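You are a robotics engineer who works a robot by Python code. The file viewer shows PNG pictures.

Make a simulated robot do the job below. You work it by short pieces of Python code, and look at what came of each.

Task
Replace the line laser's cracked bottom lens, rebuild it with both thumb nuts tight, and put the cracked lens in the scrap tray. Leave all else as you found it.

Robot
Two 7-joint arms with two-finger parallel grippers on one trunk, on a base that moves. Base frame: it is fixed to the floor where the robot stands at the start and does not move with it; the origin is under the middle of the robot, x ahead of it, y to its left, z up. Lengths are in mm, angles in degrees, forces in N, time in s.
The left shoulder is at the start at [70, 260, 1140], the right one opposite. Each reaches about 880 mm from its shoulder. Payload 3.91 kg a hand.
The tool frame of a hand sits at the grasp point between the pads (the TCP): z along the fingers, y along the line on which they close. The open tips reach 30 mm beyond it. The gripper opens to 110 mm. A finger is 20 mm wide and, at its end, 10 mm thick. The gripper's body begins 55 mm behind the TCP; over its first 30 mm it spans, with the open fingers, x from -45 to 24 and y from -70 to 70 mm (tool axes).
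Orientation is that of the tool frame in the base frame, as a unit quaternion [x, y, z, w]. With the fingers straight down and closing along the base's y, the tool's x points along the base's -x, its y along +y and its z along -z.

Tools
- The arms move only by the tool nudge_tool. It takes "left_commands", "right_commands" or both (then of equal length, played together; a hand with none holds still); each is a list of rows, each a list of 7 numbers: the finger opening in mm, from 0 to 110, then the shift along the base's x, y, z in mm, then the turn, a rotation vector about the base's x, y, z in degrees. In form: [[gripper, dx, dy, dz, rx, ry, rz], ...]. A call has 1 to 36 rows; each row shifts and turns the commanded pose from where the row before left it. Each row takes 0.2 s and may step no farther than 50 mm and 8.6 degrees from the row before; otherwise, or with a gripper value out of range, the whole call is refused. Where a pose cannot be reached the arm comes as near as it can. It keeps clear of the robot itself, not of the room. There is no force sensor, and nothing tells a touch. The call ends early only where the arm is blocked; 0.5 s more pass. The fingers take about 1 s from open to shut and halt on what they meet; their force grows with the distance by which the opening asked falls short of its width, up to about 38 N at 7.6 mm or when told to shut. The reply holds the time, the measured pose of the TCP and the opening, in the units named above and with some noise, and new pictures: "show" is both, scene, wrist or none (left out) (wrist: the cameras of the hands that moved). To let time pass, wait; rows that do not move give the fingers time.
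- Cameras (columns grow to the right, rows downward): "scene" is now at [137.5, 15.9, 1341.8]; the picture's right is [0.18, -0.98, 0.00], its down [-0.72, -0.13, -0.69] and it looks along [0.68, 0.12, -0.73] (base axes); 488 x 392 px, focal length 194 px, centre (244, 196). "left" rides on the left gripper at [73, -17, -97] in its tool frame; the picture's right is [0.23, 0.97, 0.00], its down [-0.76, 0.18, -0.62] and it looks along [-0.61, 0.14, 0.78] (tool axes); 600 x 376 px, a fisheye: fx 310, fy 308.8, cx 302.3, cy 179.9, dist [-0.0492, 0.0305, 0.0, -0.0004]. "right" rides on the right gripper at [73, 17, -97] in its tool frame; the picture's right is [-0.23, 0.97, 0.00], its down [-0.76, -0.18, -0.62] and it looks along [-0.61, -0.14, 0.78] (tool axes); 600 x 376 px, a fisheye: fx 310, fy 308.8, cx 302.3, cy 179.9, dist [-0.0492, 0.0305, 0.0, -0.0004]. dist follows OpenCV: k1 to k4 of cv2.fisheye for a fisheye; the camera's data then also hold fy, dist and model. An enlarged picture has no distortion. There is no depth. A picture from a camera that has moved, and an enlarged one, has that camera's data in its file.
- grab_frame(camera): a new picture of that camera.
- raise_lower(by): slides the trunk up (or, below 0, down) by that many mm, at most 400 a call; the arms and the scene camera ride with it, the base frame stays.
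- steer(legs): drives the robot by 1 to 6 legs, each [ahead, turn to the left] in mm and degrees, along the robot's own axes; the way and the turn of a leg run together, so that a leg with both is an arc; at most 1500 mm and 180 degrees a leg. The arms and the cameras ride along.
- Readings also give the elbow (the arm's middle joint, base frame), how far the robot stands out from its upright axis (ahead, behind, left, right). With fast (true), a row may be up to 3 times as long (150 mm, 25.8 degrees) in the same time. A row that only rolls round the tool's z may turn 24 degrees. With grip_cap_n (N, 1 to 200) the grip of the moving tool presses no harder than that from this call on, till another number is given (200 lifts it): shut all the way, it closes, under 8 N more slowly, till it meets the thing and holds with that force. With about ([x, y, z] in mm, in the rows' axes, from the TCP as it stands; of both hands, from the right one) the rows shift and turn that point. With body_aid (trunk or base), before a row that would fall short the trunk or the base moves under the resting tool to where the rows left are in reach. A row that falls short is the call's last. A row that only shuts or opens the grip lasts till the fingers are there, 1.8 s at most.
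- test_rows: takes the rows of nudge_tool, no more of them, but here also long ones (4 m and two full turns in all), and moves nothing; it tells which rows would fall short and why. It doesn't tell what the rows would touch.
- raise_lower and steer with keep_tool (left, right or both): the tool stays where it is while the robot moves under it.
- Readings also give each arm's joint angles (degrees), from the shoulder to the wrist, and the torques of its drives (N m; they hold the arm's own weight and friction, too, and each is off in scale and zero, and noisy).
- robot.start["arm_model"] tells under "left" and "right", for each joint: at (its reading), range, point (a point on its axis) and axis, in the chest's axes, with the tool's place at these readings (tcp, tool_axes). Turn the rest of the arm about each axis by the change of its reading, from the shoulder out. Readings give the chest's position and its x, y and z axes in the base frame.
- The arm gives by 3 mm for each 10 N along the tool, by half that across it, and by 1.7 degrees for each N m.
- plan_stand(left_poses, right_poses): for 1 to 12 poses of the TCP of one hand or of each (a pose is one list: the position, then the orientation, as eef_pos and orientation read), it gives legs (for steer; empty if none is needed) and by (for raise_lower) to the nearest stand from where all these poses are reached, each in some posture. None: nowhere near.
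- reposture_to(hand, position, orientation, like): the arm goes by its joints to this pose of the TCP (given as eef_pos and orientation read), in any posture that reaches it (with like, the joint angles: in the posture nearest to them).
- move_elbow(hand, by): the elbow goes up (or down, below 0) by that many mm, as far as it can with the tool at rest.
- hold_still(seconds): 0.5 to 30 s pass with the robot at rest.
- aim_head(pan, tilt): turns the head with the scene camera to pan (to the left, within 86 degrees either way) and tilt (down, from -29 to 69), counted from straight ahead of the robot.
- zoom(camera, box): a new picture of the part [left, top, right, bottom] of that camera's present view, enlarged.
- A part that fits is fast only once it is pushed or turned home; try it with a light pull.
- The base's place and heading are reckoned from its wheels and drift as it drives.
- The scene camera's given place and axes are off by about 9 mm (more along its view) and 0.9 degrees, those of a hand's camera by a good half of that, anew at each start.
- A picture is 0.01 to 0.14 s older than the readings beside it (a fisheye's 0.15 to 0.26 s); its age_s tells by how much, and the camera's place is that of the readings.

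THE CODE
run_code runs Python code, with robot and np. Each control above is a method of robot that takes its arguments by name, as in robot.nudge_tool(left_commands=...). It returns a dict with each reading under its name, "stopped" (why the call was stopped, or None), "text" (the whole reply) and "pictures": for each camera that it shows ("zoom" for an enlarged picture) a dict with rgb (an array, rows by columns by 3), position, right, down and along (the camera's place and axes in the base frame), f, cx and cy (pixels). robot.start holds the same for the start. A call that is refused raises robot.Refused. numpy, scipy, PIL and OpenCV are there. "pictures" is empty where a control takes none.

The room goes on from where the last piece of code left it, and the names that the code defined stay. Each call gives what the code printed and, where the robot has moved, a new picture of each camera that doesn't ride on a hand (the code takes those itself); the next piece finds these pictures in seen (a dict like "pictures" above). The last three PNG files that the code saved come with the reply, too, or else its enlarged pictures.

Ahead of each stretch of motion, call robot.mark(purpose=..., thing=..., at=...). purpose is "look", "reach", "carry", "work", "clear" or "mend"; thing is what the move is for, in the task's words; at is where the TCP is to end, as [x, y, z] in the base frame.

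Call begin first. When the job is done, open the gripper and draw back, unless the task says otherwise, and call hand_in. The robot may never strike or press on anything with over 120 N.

Request:
begin()

```text
The code runs in /workdir/runs/start0.
t: 0.0
left_eef_pos: [351.9, 160.9, 1085.0]
left_orientation: [-0.001, 1.0, -0.001, 0.0]
left_gripper_width: 109.8
left_joint angles: [150.0, 22.8, -119.7, 134.9, -48.4, 36.6, -158.6]
left_joint torques: [11.71, -1.06, 4.55, -4.62, 0.11, 0.04, -0.05]
left_elbow: [263.6, 380.0, 1446.5]
right_eef_pos: [358.2, -145.8, 1026.1]
right_orientation: [0.0, 1.0, 0.0, 0.001]
right_gripper_width: 110.2
right_joint angles: [127.9, 23.3, -101.7, 137.1, -66.3, 26.1, -154.2]
right_joint torques: [10.46, 0.04, 8.34, -1.46, 0.36, -0.04, -0.23]
right_elbow: [358.8, -383.1, 1356.3]
trunk travel left (down, up): [-650.0, 290.0]
robot x, y, heading: [2.4, 1.1, 0.1]
stands out: [435.0, 284.0, 459.0, 454.0]
chest position: [0.4, 1.1, 1139.2]
chest axes: [[1.0, 0.0, -0.0001], [0.0, 1.0, 0.0], [0.0001, 0.0, 1.0]]
head pan, tilt: [10.3, 46.7]
at 0 s; pictures: scene
```

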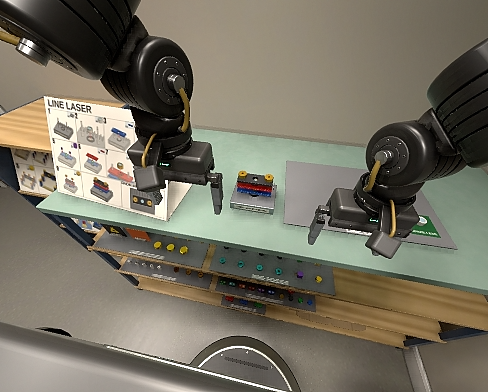

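```python
from PIL import Image
import os
print(os.getcwd())
print({k:(v if k!='pictures' else list(v)) for k,v in robot.start.items() if k!='text'})
def save(p,name,scale=1):
    im=Image.fromarray(p['rgb'])
    if scale!=1: im=im.resize((int(im.width*scale),int(im.height*scale)),Image.LANCZOS)
    im.save(name)
def zoom(cam,box,name):
    r=robot.zoom(camera=cam,box=box)
    p=r['pictures']['zoom']; save(p,name); return p
z1=zoom('scene',[35,90,175,225],'z1.png')
z2=zoom('scene',[215,155,295,225],'z2.png')
z3=zoom('scene',[85,210,345,325],'z3.png')
print(z1['rgb'].shape,{k:v for k,v in z1.items() if k!='rgb'})
```

```text
/workdir/runs/start0
{'stopped': None, 't': 0.0, 'left_eef_pos': [351.9, 160.9, 1085.0], 'left_orientation': [-0.001, 1.0, -0.001, 0.0], 'left_gripper_width': 109.8, 'left_joint angles': [150.0, 22.8, -119.7, 134.9, -48.4, 36.6, -158.6], 'left_joint torques': [11.71, -1.06, 4.55, -4.62, 0.11, 0.04, -0.05], 'left_elbow': [263.6, 380.0, 1446.5], 'right_eef_pos': [358.2, -145.8, 1026.1], 'right_orientation': [0.0, 1.0, 0.0, 0.001], 'right_gripper_width': 110.2, 'right_joint angles': [127.9, 23.3, -101.7, 137.1, -66.3, 26.1, -154.2], 'right_joint torques': [10.46, 0.04, 8.34, -1.46, 0.36, -0.04, -0.23], 'right_elbow': [358.8, -383.1, 1356.3], 'trunk travel left (down, up)': [-650.0, 290.0], 'robot x, y, heading': [2.4, 1.1, 0.1], 'stands out': [435.0, 284.0, 459.0, 454.0], 'chest position': [0.4, 1.1, 1139.2], 'chest axes': [[1.0, 0.0, -0.0001], [0.0, 1.0, 0.0], [0.0001, 0.0, 1.0]], 'head pan, tilt': [10.3, 46.7], 'pictures': ['scene', 'right', 'left'], 'arm_model': {'left': {'at': [149.96, 22.81, -119.66, 134.93, -48.42, 36.56, -158.63], 'range': [[-66.0, 170.0], [-23.0, 147.0], [-147.0, 147.0], [2.0, 144.0], [-84.0, 84.0], [-115.0, 115.0], [-172.0, 172.0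]], 'point': [[69.8, 187.8, 0.1], [69.8, 260.1, 0.1], [122.2, 304.2, 90.7], [262.9, 382.0, 303.4], [308.6, 177.8, 198.4], [351.7, 161.0, 136.1], [351.7, 161.0, 81.1]], 'axis': [[0.0, -1.0, 0.0], [-0.8658, 0.0, 0.5004], [-0.4613, -0.3877, -0.7981], [0.6563, 0.4562, -0.601], [-0.7482, 0.2912, -0.5961], [0.363, 0.9318, -0.0006], [-0.0003, 0.0007, 1.0]], 'slides': [False, False, False, False, False, False, False], 'tcp': [351.7, 160.9, -53.9], 'tool_axes': [[-1.0, -0.0015, -0.0003], [-0.0015, 1.0, -0.0007], [0.0003, -0.0007, -1.0]]}, 'right': {'at': [127.86, 23.27, -101.66, 137.07, -66.31, 26.07, -154.23], 'range': [[-66.0, 170.0], [-23.0, 147.0], [-147.0, 147.0], [2.0, 144.0], [-84.0, 84.0], [-115.0, 115.0], [-172.0, 172.0]], 'point': [[69.8, -187.8, 0.1], [69.8, -260.2, 0.1], [152.2, -305.0, 64.1], [357.6, -381.8, 215.9], [327.3, -160.3, 146.1], [358.1, -145.4, 76.5], [358.2, -145.3, 21.5]], 'axis': [[0.0, -1.0, 0.0], [0.6139, 0.0, -0.7894], [0.7252, -0.3951, 0.5639], [-0.5382, 0.1857, 0.8221], [0.8084, 0.3896, 0.4412], [-0.4345, 0.9007, 0.0009], [0.0013, 0.0016, -1.0]], 'slides': [False, False, False, False, False, False, False], 'tcp': [358.4, -145.1, -113.5], 'tool_axes': [[-1.0, 0.0003, -0.0013], [0.0003, 1.0, 0.0016], [0.0013, 0.0016, -1.0]]}}}
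(392, 488, 3) {'position': array([ 137.5,   15.9, 1341.8]), 'right': array([ 0.1782, -0.984 ,  0.    ]), 'down': array([-0.7157, -0.1296, -0.6863]), 'along': array([ 0.6753,  0.1223, -0.7273]), 'f': 564.0, 'cx': 647.6, 'cy': 307.8, 'age_s': 0.034}
at 0 s; pictures: z1.png, z2.png, z3.png
```

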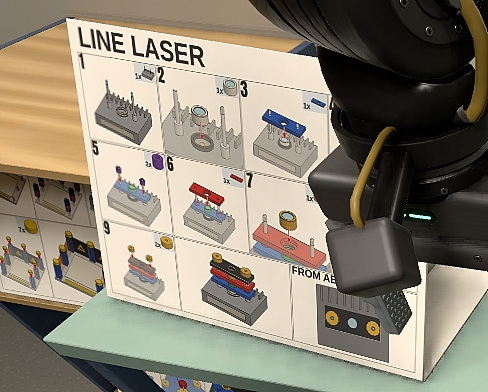

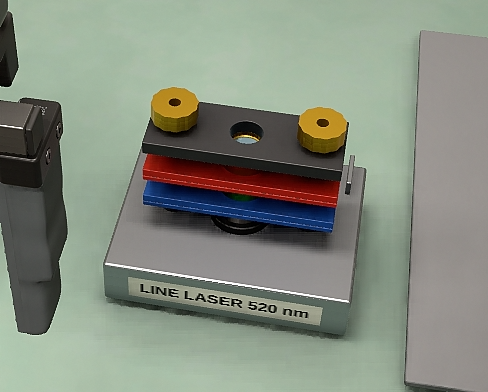

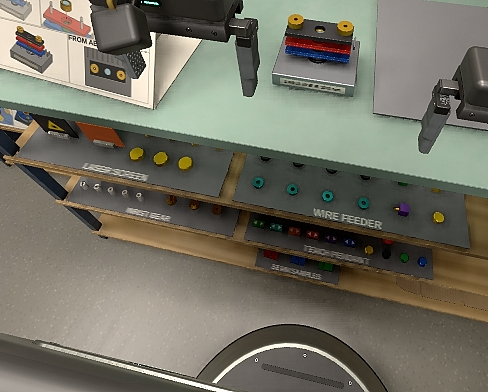

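```python
for c in ['left','right']:
    r=robot.grab_frame(camera=c); p=r['pictures'][c]; save(p,c+'.png',2); print({k:v for k,v in p.items() if k!='rgb'})
z3=zoom('scene',[300,150,480,270],'z3.png')
```

```text
{'position': array([ 278.3,  142.7, 1183.4]), 'right': array([-0.2295,  0.9733, -0.002 ]), 'down': array([0.7621, 0.1809, 0.6218]), 'along': array([ 0.6056,  0.1411, -0.7832]), 'f': 310.0, 'cx': 302.3, 'cy': 179.9, 'fy': 308.8, 'dist': array([-0.0492,  0.0305,  0.    , -0.0004]), 'model': 'fisheye', 'age_s': 0.252}
{'position': array([ 285.3, -128.5, 1121.7]), 'right': array([0.2276, 0.9738, 0.0025]), 'down': array([ 0.7612, -0.1796,  0.6232]), 'along': array([ 0.6073, -0.1399, -0.7821]), 'f': 310.0, 'cx': 302.3, 'cy': 179.9, 'fy': 308.8, 'dist': array([-0.0492,  0.0305,  0.    , -0.0004]), 'model': 'fisheye', 'age_s': 0.224}
at 0 s; pictures: left.png, right.png, z3.png
```

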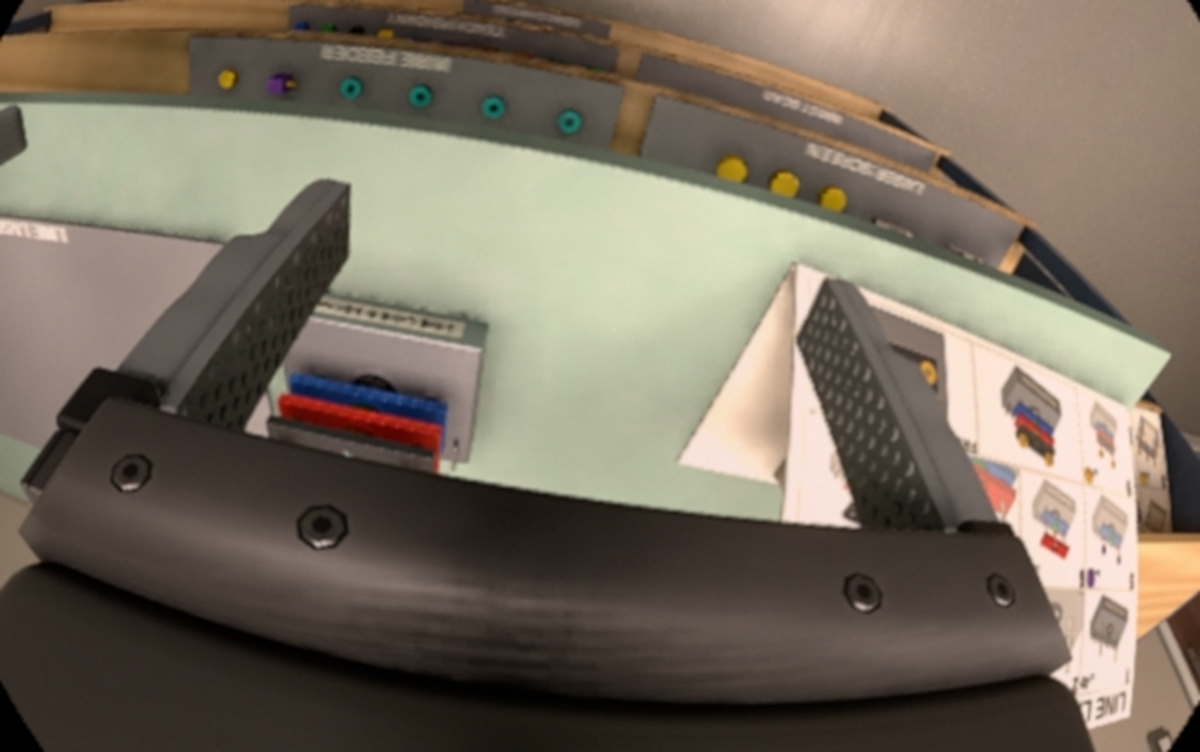

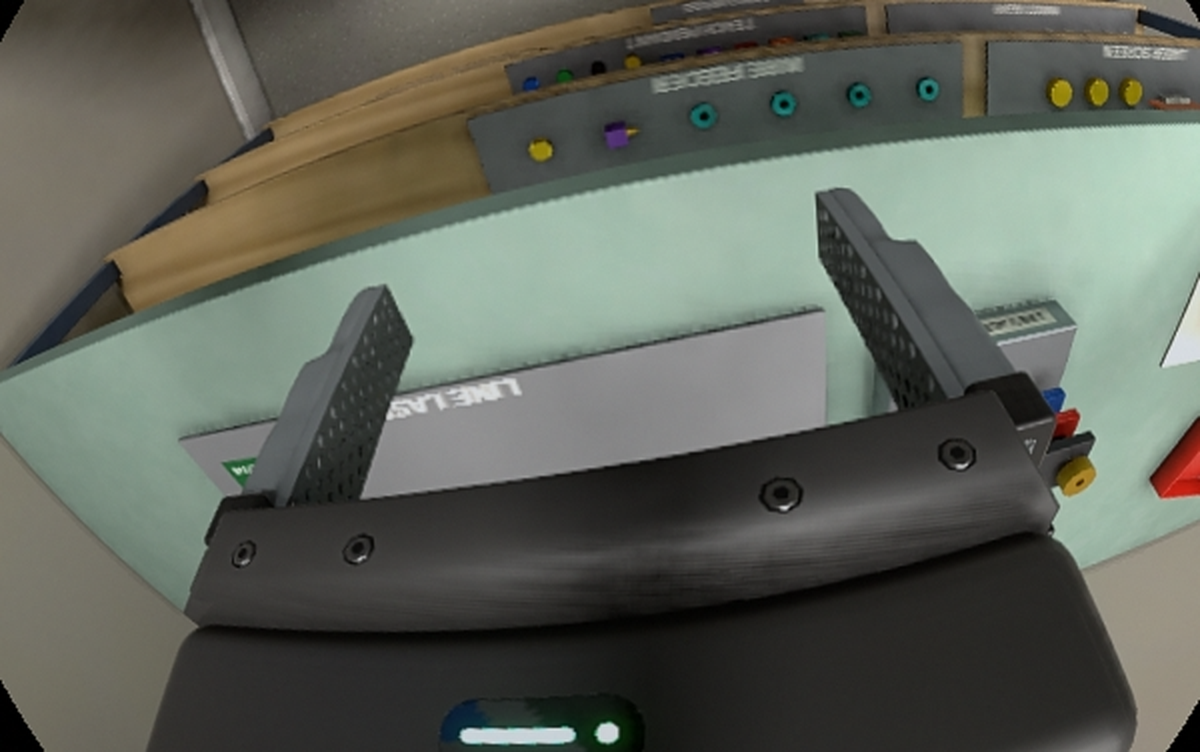

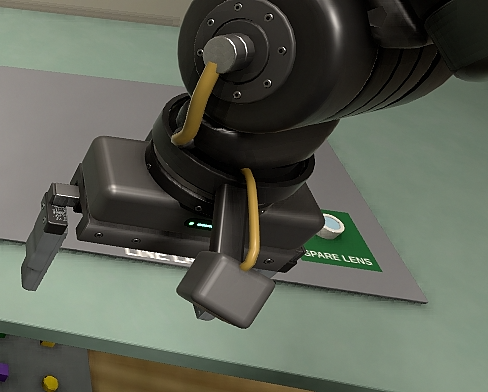

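```python
z1=zoom('scene',[50,100,115,152],'z1.png'); save(z1,'z1.png',2)
z2=zoom('scene',[55,140,135,204],'z2.png'); save(z2,'z2.png',2)
z3=zoom('scene',[95,160,175,224],'z3.png'); save(z3,'z3.png',2)
```

```text
at 0 s; pictures: z1.png, z2.png, z3.png
```

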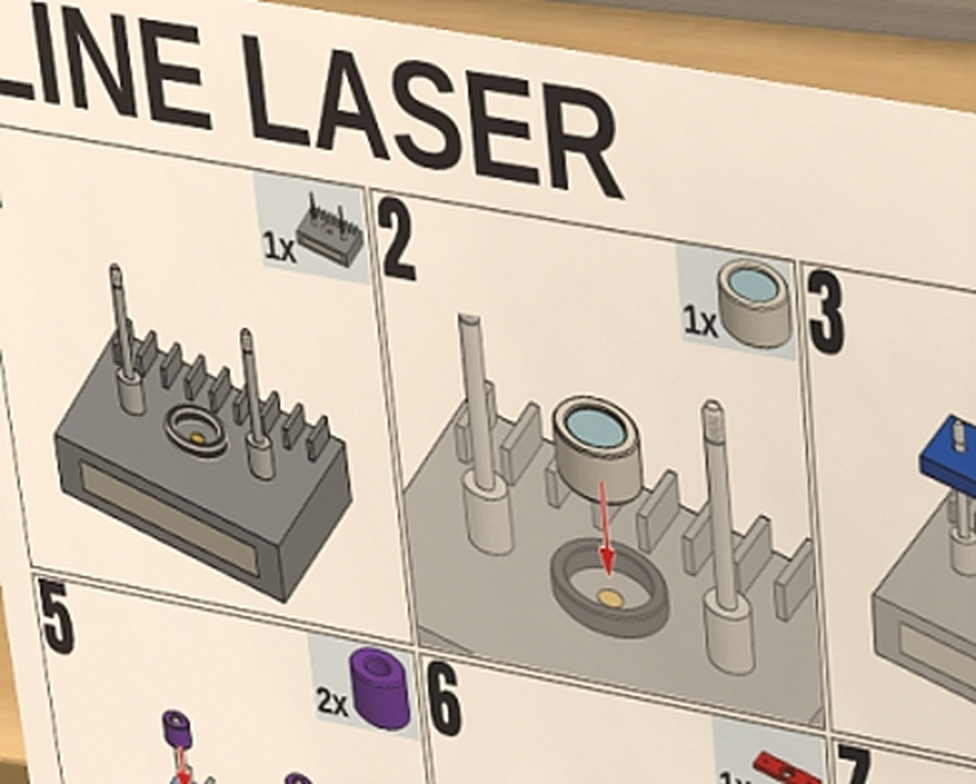

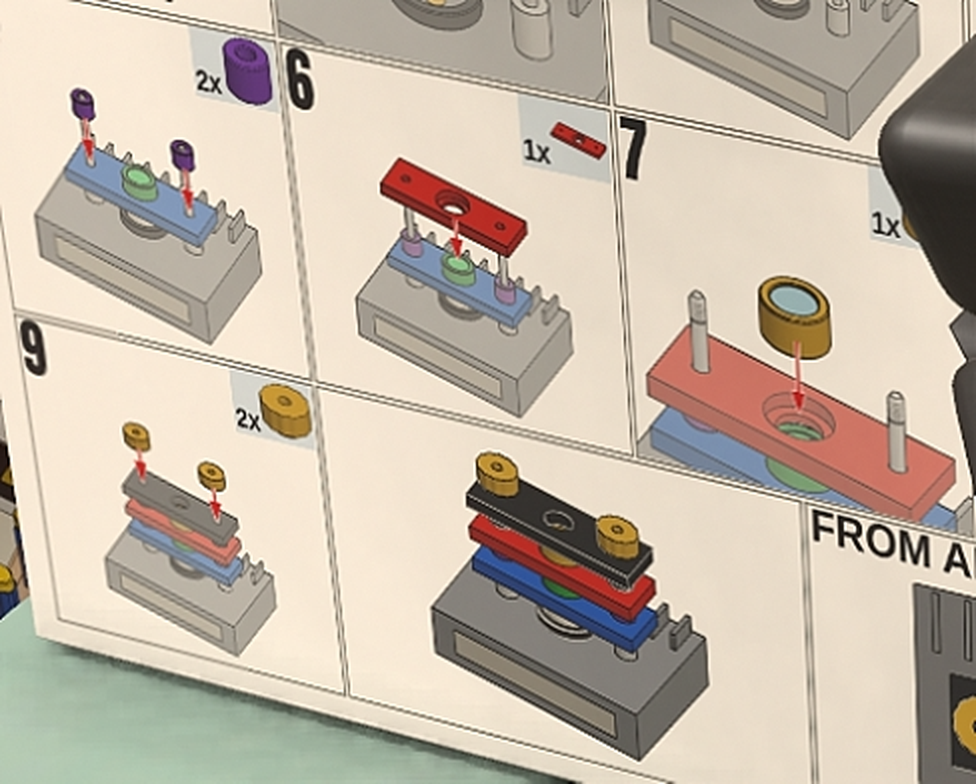

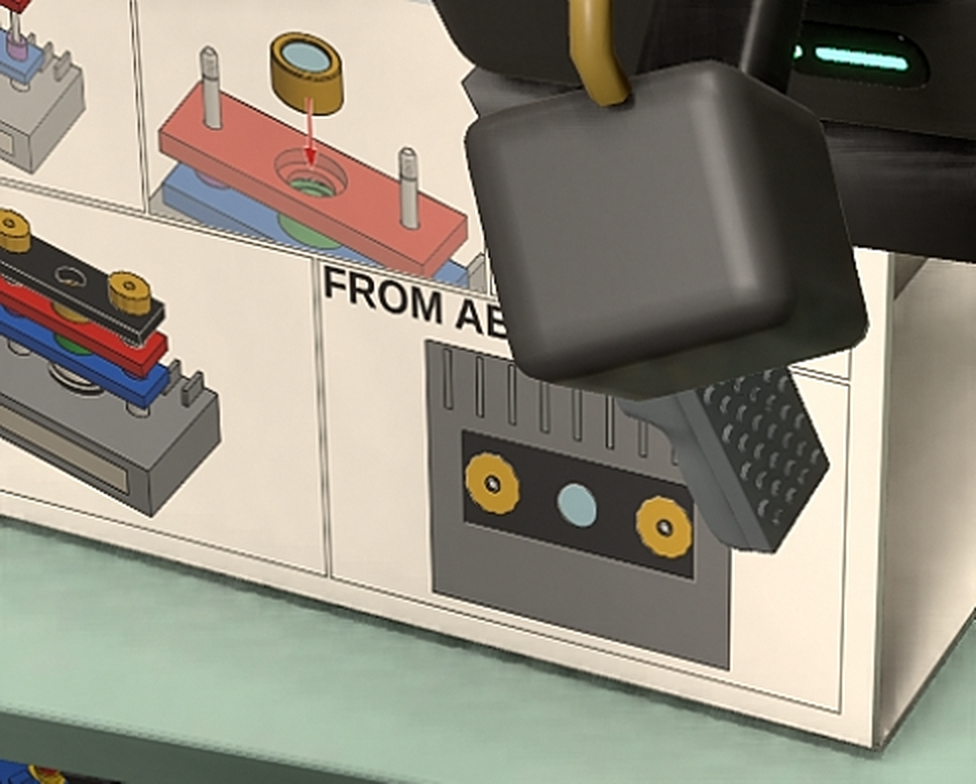

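```python
import cv2
from scipy.spatial.transform import Rotation as Rot
def ray(p,u,v):
    if p.get('model')=='fisheye':
        K=np.array([[p['f'],0,p['cx']],[0,p['fy'],p['cy']],[0,0,1.]])
        x,y=cv2.fisheye.undistortPoints(np.array([[[u,v]]],float),K,np.array(p['dist'],float))[0,0]
    else:
        x=(u-p['cx'])/p['f']; y=(v-p['cy'])/p.get('fy',p['f'])
    d=np.array(p['along'])+x*np.array(p['right'])+y*np.array(p['down'])
    return np.array(p['position'],float),d/np.linalg.norm(d)
def proj(p,X):
    X=np.atleast_2d(np.array(X,float))-np.array(p['position'])
    c=np.stack([X@np.array(p['right']),X@np.array(p['down']),X@np.array(p['along'])],1)
    if p.get('model')=='fisheye':
        r=np.hypot(c[:,0],c[:,1]); th=np.arctan2(r,c[:,2]); k=p['dist']
        td=th*(1+k[0]*th**2+k[1]*th**4+k[2]*th**6+k[3]*th**8)
        s=td/np.maximum(r,1e-9)
        return np.stack([p['cx']+p['f']*c[:,0]*s,p['cy']+p['fy']*c[:,1]*s],1)
    return np.stack([p['cx']+p['f']*c[:,0]/c[:,2],p['cy']+p.get('fy',p['f'])*c[:,1]/c[:,2]],1)
def onz(p,u,v,z):
    o,d=ray(p,u,v); return o+d*(z-o[2])/d[2]
def tri(rs):
    A=np.zeros((3,3));b=np.zeros(3)
    for o,d in rs:
        M=np.eye(3)-np.outer(d,d);A+=M;b+=M@o
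    X=np.linalg.solve(A,b)
    return X,[round(float(np.linalg.norm(np.cross(X-o,d))),1) for o,d in rs]
np.set_printoptions(precision=2,suppress=True)
s0=zoom('scene',[223,162,285,219],'z1.png'); save(s0,'z1.png',2)
l0=zoom('left',[120,130,260,245],'z2.png'); save(l0,'z2.png',2)
r0=zoom('right',[470,135,600,260],'z3.png'); save(r0,'z3.png',2)
for p in (s0,l0,r0): print(p['rgb'].shape,{k:v for k,v in p.items() if k!='rgb'})
```

```text
(392, 488, 3) {'position': array([ 137.5,   15.9, 1341.8]), 'right': array([ 0.18, -0.98,  0.  ]), 'down': array([-0.72, -0.13, -0.69]), 'along': array([ 0.68,  0.12, -0.73]), 'f': 1335.8, 'cx': 175.2, 'cy': 233.8, 'age_s': 0.034}
(600, 600, 3) {'position': array([ 278.3,  142.7, 1183.4]), 'right': array([-0.23,  0.97, -0.  ]), 'down': array([0.76, 0.18, 0.62]), 'along': array([ 0.61,  0.14, -0.78]), 'f': 1082.2, 'cx': 748.8, 'cy': 267.7, 'age_s': 0.252}
(600, 600, 3) {'position': array([ 285.3, -128.5, 1121.7]), 'right': array([0.23, 0.97, 0.  ]), 'down': array([ 0.76, -0.18,  0.62]), 'along': array([ 0.61, -0.14, -0.78]), 'f': 638.9, 'cx': -390.4, 'cy': 239.0, 'age_s': 0.224}
at 0 s; pictures: z1.png, z2.png, z3.png
```

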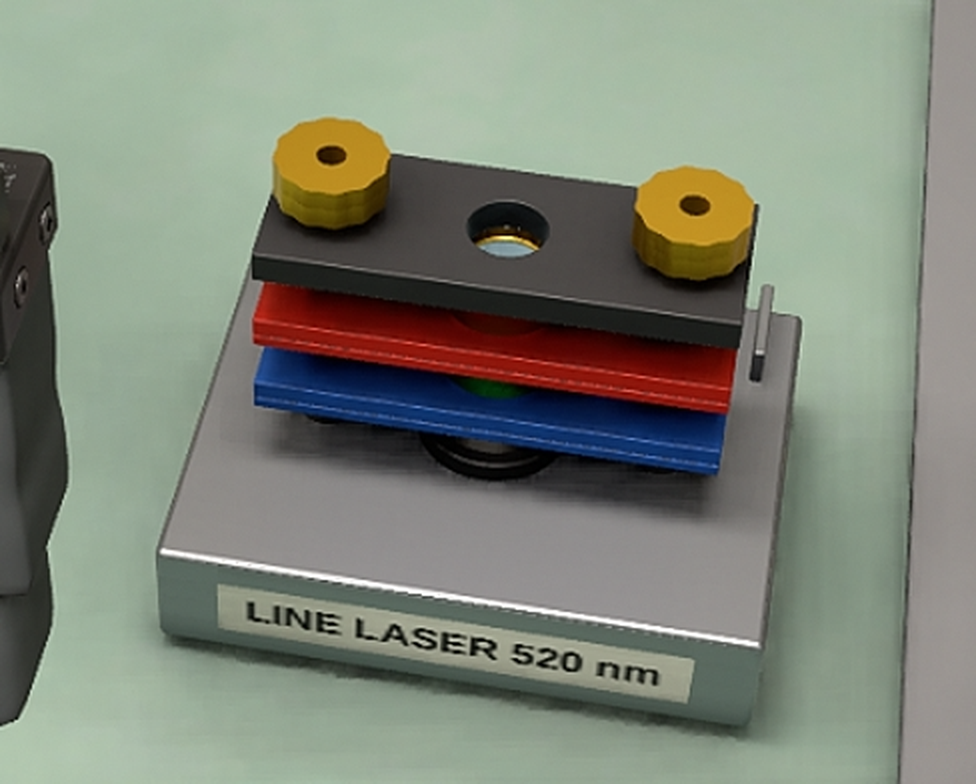

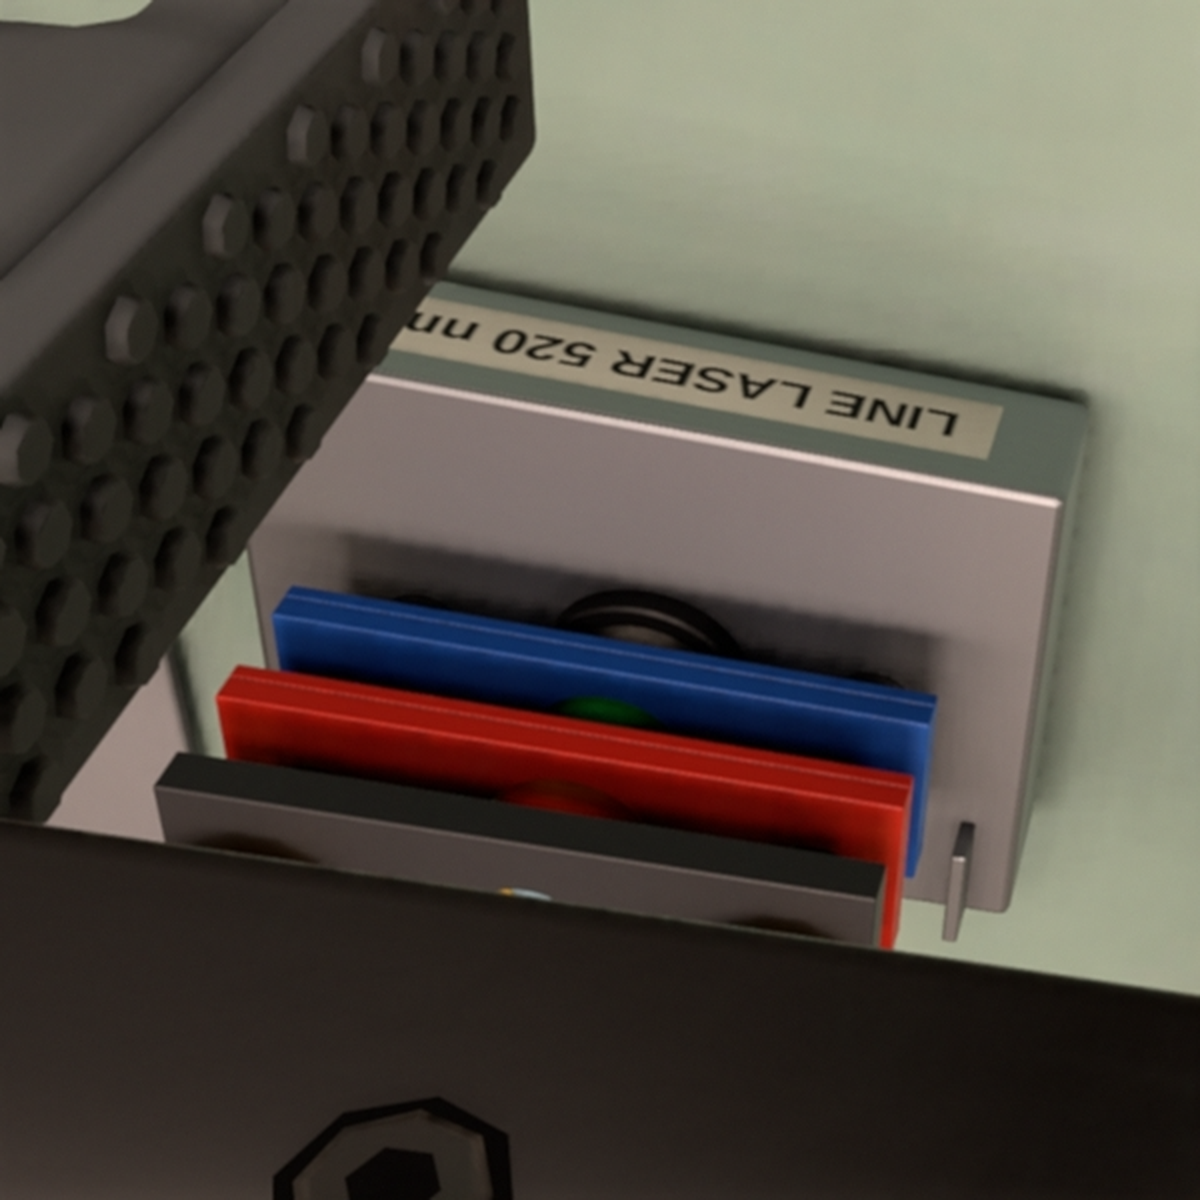

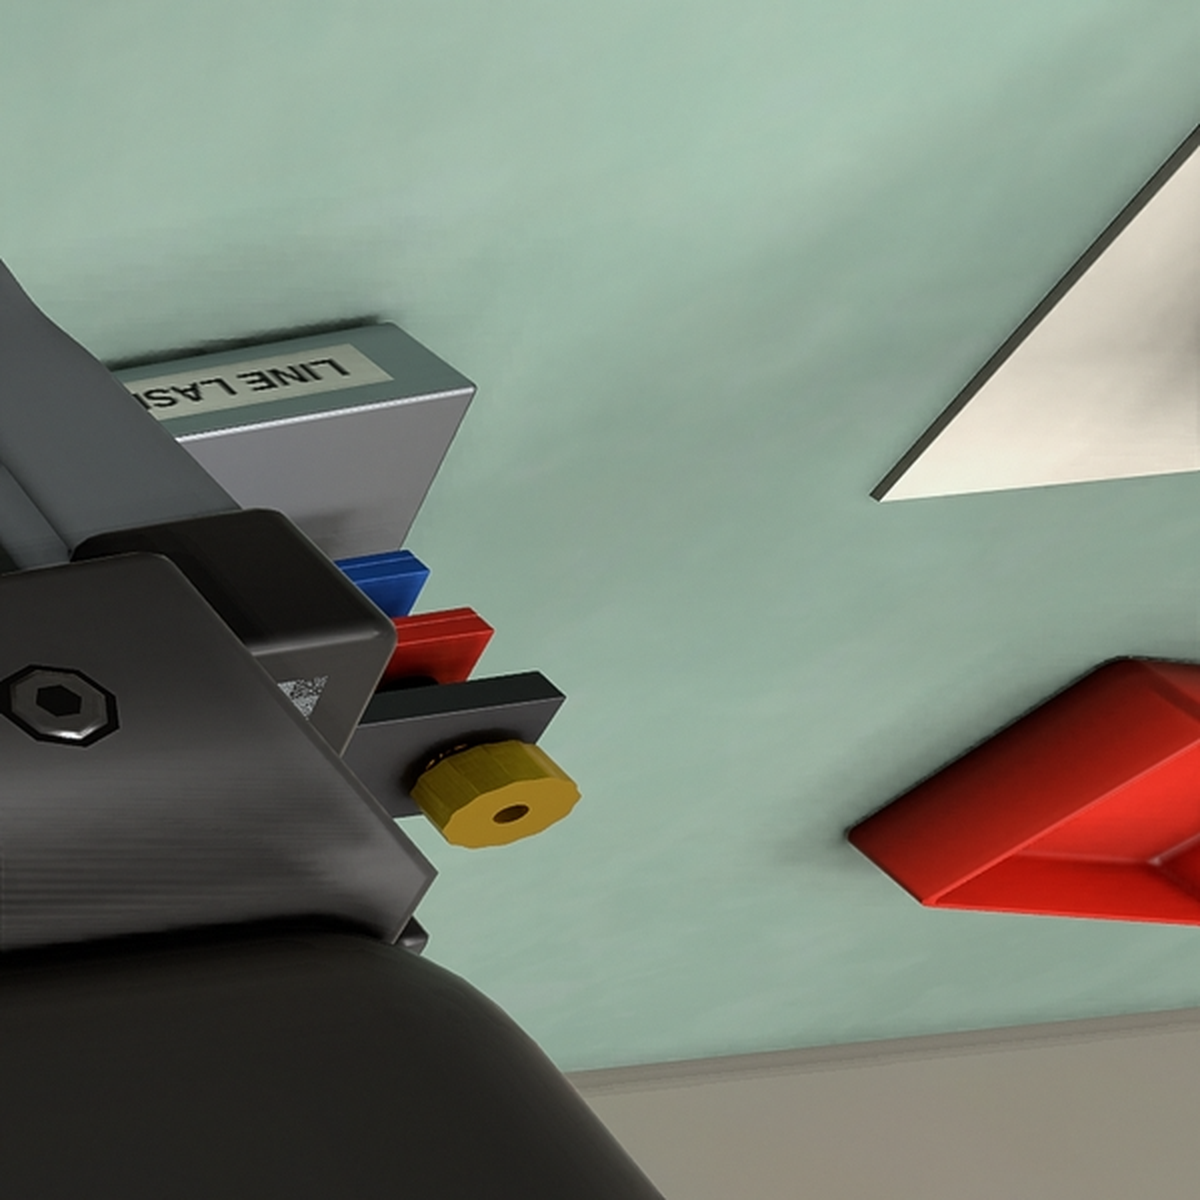

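```python
def R2(p,U,V,s=2): return ray(p,U/s,V/s)
pts={'baseTFL':[(s0,161,549),(l0,1059,504),(r0,475,387)],
'blackTFL':[(s0,252,254),(l0,875,897),(r0,566,696)],
'blackBFL':[(s0,253,279),(l0,885,866),(r0,537,671)],
'blackTFR':[(s0,741,324),(l0,156,787)],
'nutL':[(s0,331,155),(r0,511,812)],
'baseBFL':[(s0,163,632),(l0,1087,405),(r0,390,322)],
'redTFL':[(s0,253,318),(l0,906,807),(r0,494,630)],
'redBFL':[(s0,254,343),(l0,913,776),(r0,470,608)],
'blueTFL':[(s0,254,378),(l0,930,724),(r0,430,570)],
'blueBFL':[(s0,255,404),(l0,936,696),(r0,409,550)],
'blueTFR':[(s0,722,449),(l0,273,613)],
}
for k,v in pts.items():
    print(k,*tri([R2(*a) for a in v]), '| L+R', tri([R2(*a) for a in v[1:]]) if len(v)==3 else '')
```

```text
baseTFL [525.61 124.84 877.62] [9.7, 4.8, 7.7] | L+R (array([521.7 , 120.49, 876.58]), [3.9, 3.9])
blackTFL [560.24 109.36 941.83] [8.5, 5.3, 7.9] | L+R (array([555.82, 105.13, 941.23]), [4.9, 4.9])
blackBFL [560.59 109.35 934.3 ] [8.4, 5.4, 8.0] | L+R (array([556.31, 105.14, 933.78]), [5.1, 5.1])
blackTFR [535.88   7.78 967.39] [1.9, 1.9] | L+R 
nutL [595.98 105.91 943.09] [5.8, 5.8] | L+R 
baseBFL [524.77 125.29 848.8 ] [9.9, 4.8, 7.3] | L+R (array([521.05, 120.85, 847.71]), [3.3, 3.3])
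redTFL [560.69 109.81 921.42] [8.8, 5.1, 7.8] | L+R (array([556.25, 105.63, 920.79]), [4.6, 4.6])
redBFL [560.12 109.5  914.48] [8.7, 5.1, 7.7] | L+R (array([555.84, 105.3 , 913.92]), [4.6, 4.6])
blueTFL [560.31 109.8  901.83] [9.4, 5.1, 8.1] | L+R (array([555.76, 105.5 , 901.07]), [4.5, 4.5])
blueBFL [559.44 109.43 895.04] [9.0, 5.1, 7.8] | L+R (array([555.2 , 105.15, 894.44]), [4.5, 4.5])
blueTFR [534.93   8.07 931.13] [2.4, 2.4] | L+R
at 0 s; pictures: none, as the robot has not moved
```

```python
st=robot.start
def T_of(r,h):
    return np.array(r[h+'_eef_pos'],float),Rot.from_quat(r[h+'_orientation']).as_matrix()
def zoomr(cam,box):
    r=robot.zoom(camera=cam,box=box); p=dict(r['pictures']['zoom']); p['r']={k:v for k,v in r.items() if k not in('pictures','text')}; return p
fa=zoomr('right',[130,125,240,235]); fb=zoomr('right',[385,80,495,190])
print(fa['r'])
from PIL import ImageDraw
def mark(p,X,name,s=2,lines=None,labels=None):
    im=Image.fromarray(p['rgb']).resize((int(p['rgb'].shape[1]*s),int(p['rgb'].shape[0]*s)),Image.LANCZOS)
    d=ImageDraw.Draw(im)
    if X is not None and len(X):
        for i,(u,v) in enumerate((proj(p,X)+0.5)*s-0.5):
            d.line([u-5,v,u+5,v],fill=(255,0,255)); d.line([u,v-5,u,v+5],fill=(255,0,255))
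            if labels: d.text((u+4,v+4),str(labels[i]),fill=(255,255,0))
    for L in (lines or []):
        q=(proj(p,L)+0.5)*s-0.5; d.line([tuple(a) for a in q],fill=(0,255,255))
    im.save(name)
t,R=T_of(st,'right')
X=[t+R@np.array([x,y,z]) for x in(-10,10) for y in(-55,55) for z in (30,0)]
mark(fa,X,'z1.png'); mark(fb,X,'z2.png')
```

```text
{'stopped': None, '4.44 times; it has an f, cx and cy of its own': ''}
at 0 s; pictures: z1.png, z2.png
```

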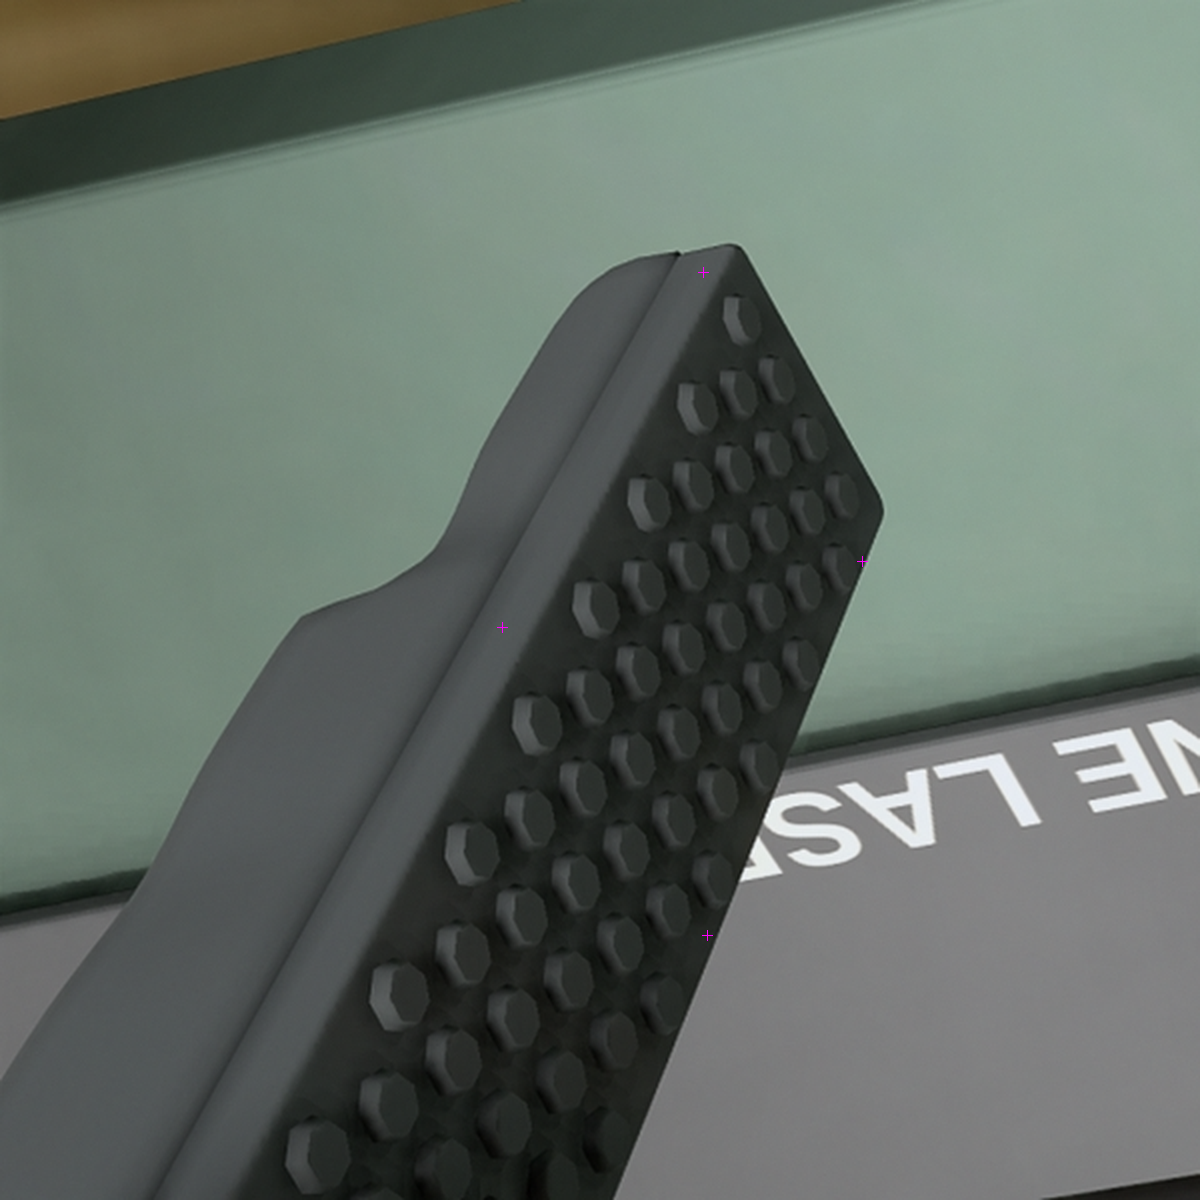

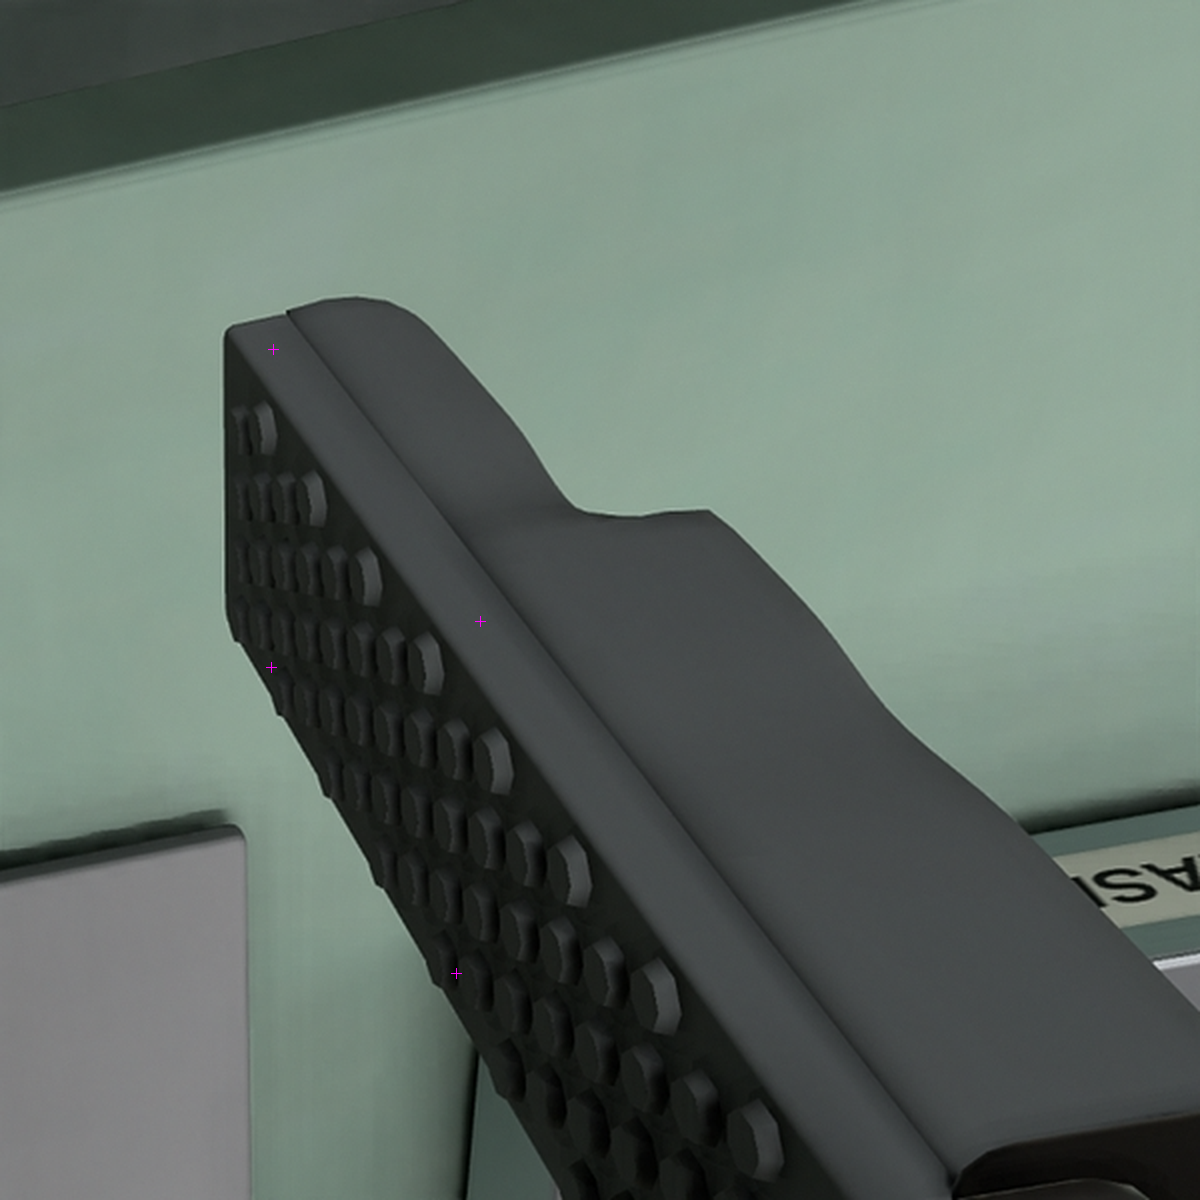

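```python
np.set_printoptions(precision=4,suppress=True)
for i in range(4):
    r=robot.grab_frame(camera='right'); p=r['pictures']['right']
    print(p['position'],p['right'],p['down'],p['along'])
print(r['text']); print(r.keys())
for c in ('left','right'):
    p=st['pictures'][c]; print(c,p['position'],p['right'],p['down'],p['along'])
r=robot.test_rows(right_commands=[[110,0,0,0,0,0,0]]); print(r)
```

```text
[ 285.3 -128.5 1121.7] [0.2276 0.9738 0.0025] [ 0.7612 -0.1796  0.6232] [ 0.6073 -0.1399 -0.7821]
[ 285.3 -128.5 1121.7] [0.2276 0.9738 0.0025] [ 0.7612 -0.1796  0.6232] [ 0.6073 -0.1399 -0.7821]
[ 285.3 -128.5 1121.7] [0.2276 0.9738 0.0025] [ 0.7612 -0.1796  0.6232] [ 0.6073 -0.1399 -0.7821]
[ 285.3 -128.5 1121.7] [0.2276 0.9738 0.0025] [ 0.7612 -0.1796  0.6232] [ 0.6073 -0.1399 -0.7821]
taken
dict_keys(['stopped', 'text', 'taken', 'pictures'])
left [ 278.3  142.7 1183.4] [-0.2295  0.9733 -0.002 ] [0.7621 0.1809 0.6218] [ 0.6056  0.1411 -0.7832]
right [ 285.3 -128.5 1121.7] [0.2276 0.9738 0.0025] [ 0.7612 -0.1796  0.6232] [ 0.6073 -0.1399 -0.7821]
{'stopped': None, 'text': 'every row is in reach', 'every row is in reach': '', 'pictures': {}}
at 0 s; pictures: scene
```

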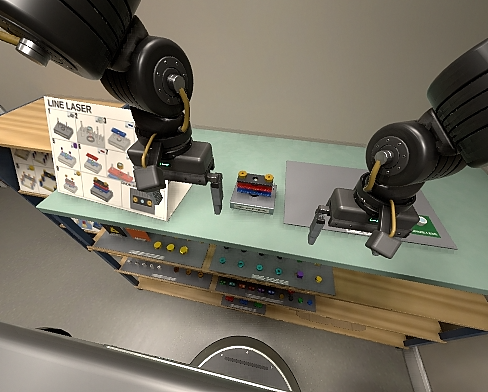

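```python
la=zoomr('left',[110,75,220,185]); lb=zoomr('left',[365,125,475,235])
t,R=T_of(st,'left')
X=[t+R@np.array([x,y,z]) for x in(-10,10) for y in(-54.9,54.9) for z in (30,0)]
mark(la,X,'z1.png'); mark(lb,X,'z2.png')
s1=zoom('scene',[385,200,465,264],'z3.png'); save(s1,'z3.png',2)
```

```text
at 0 s; pictures: z1.png, z2.png, z3.png
```

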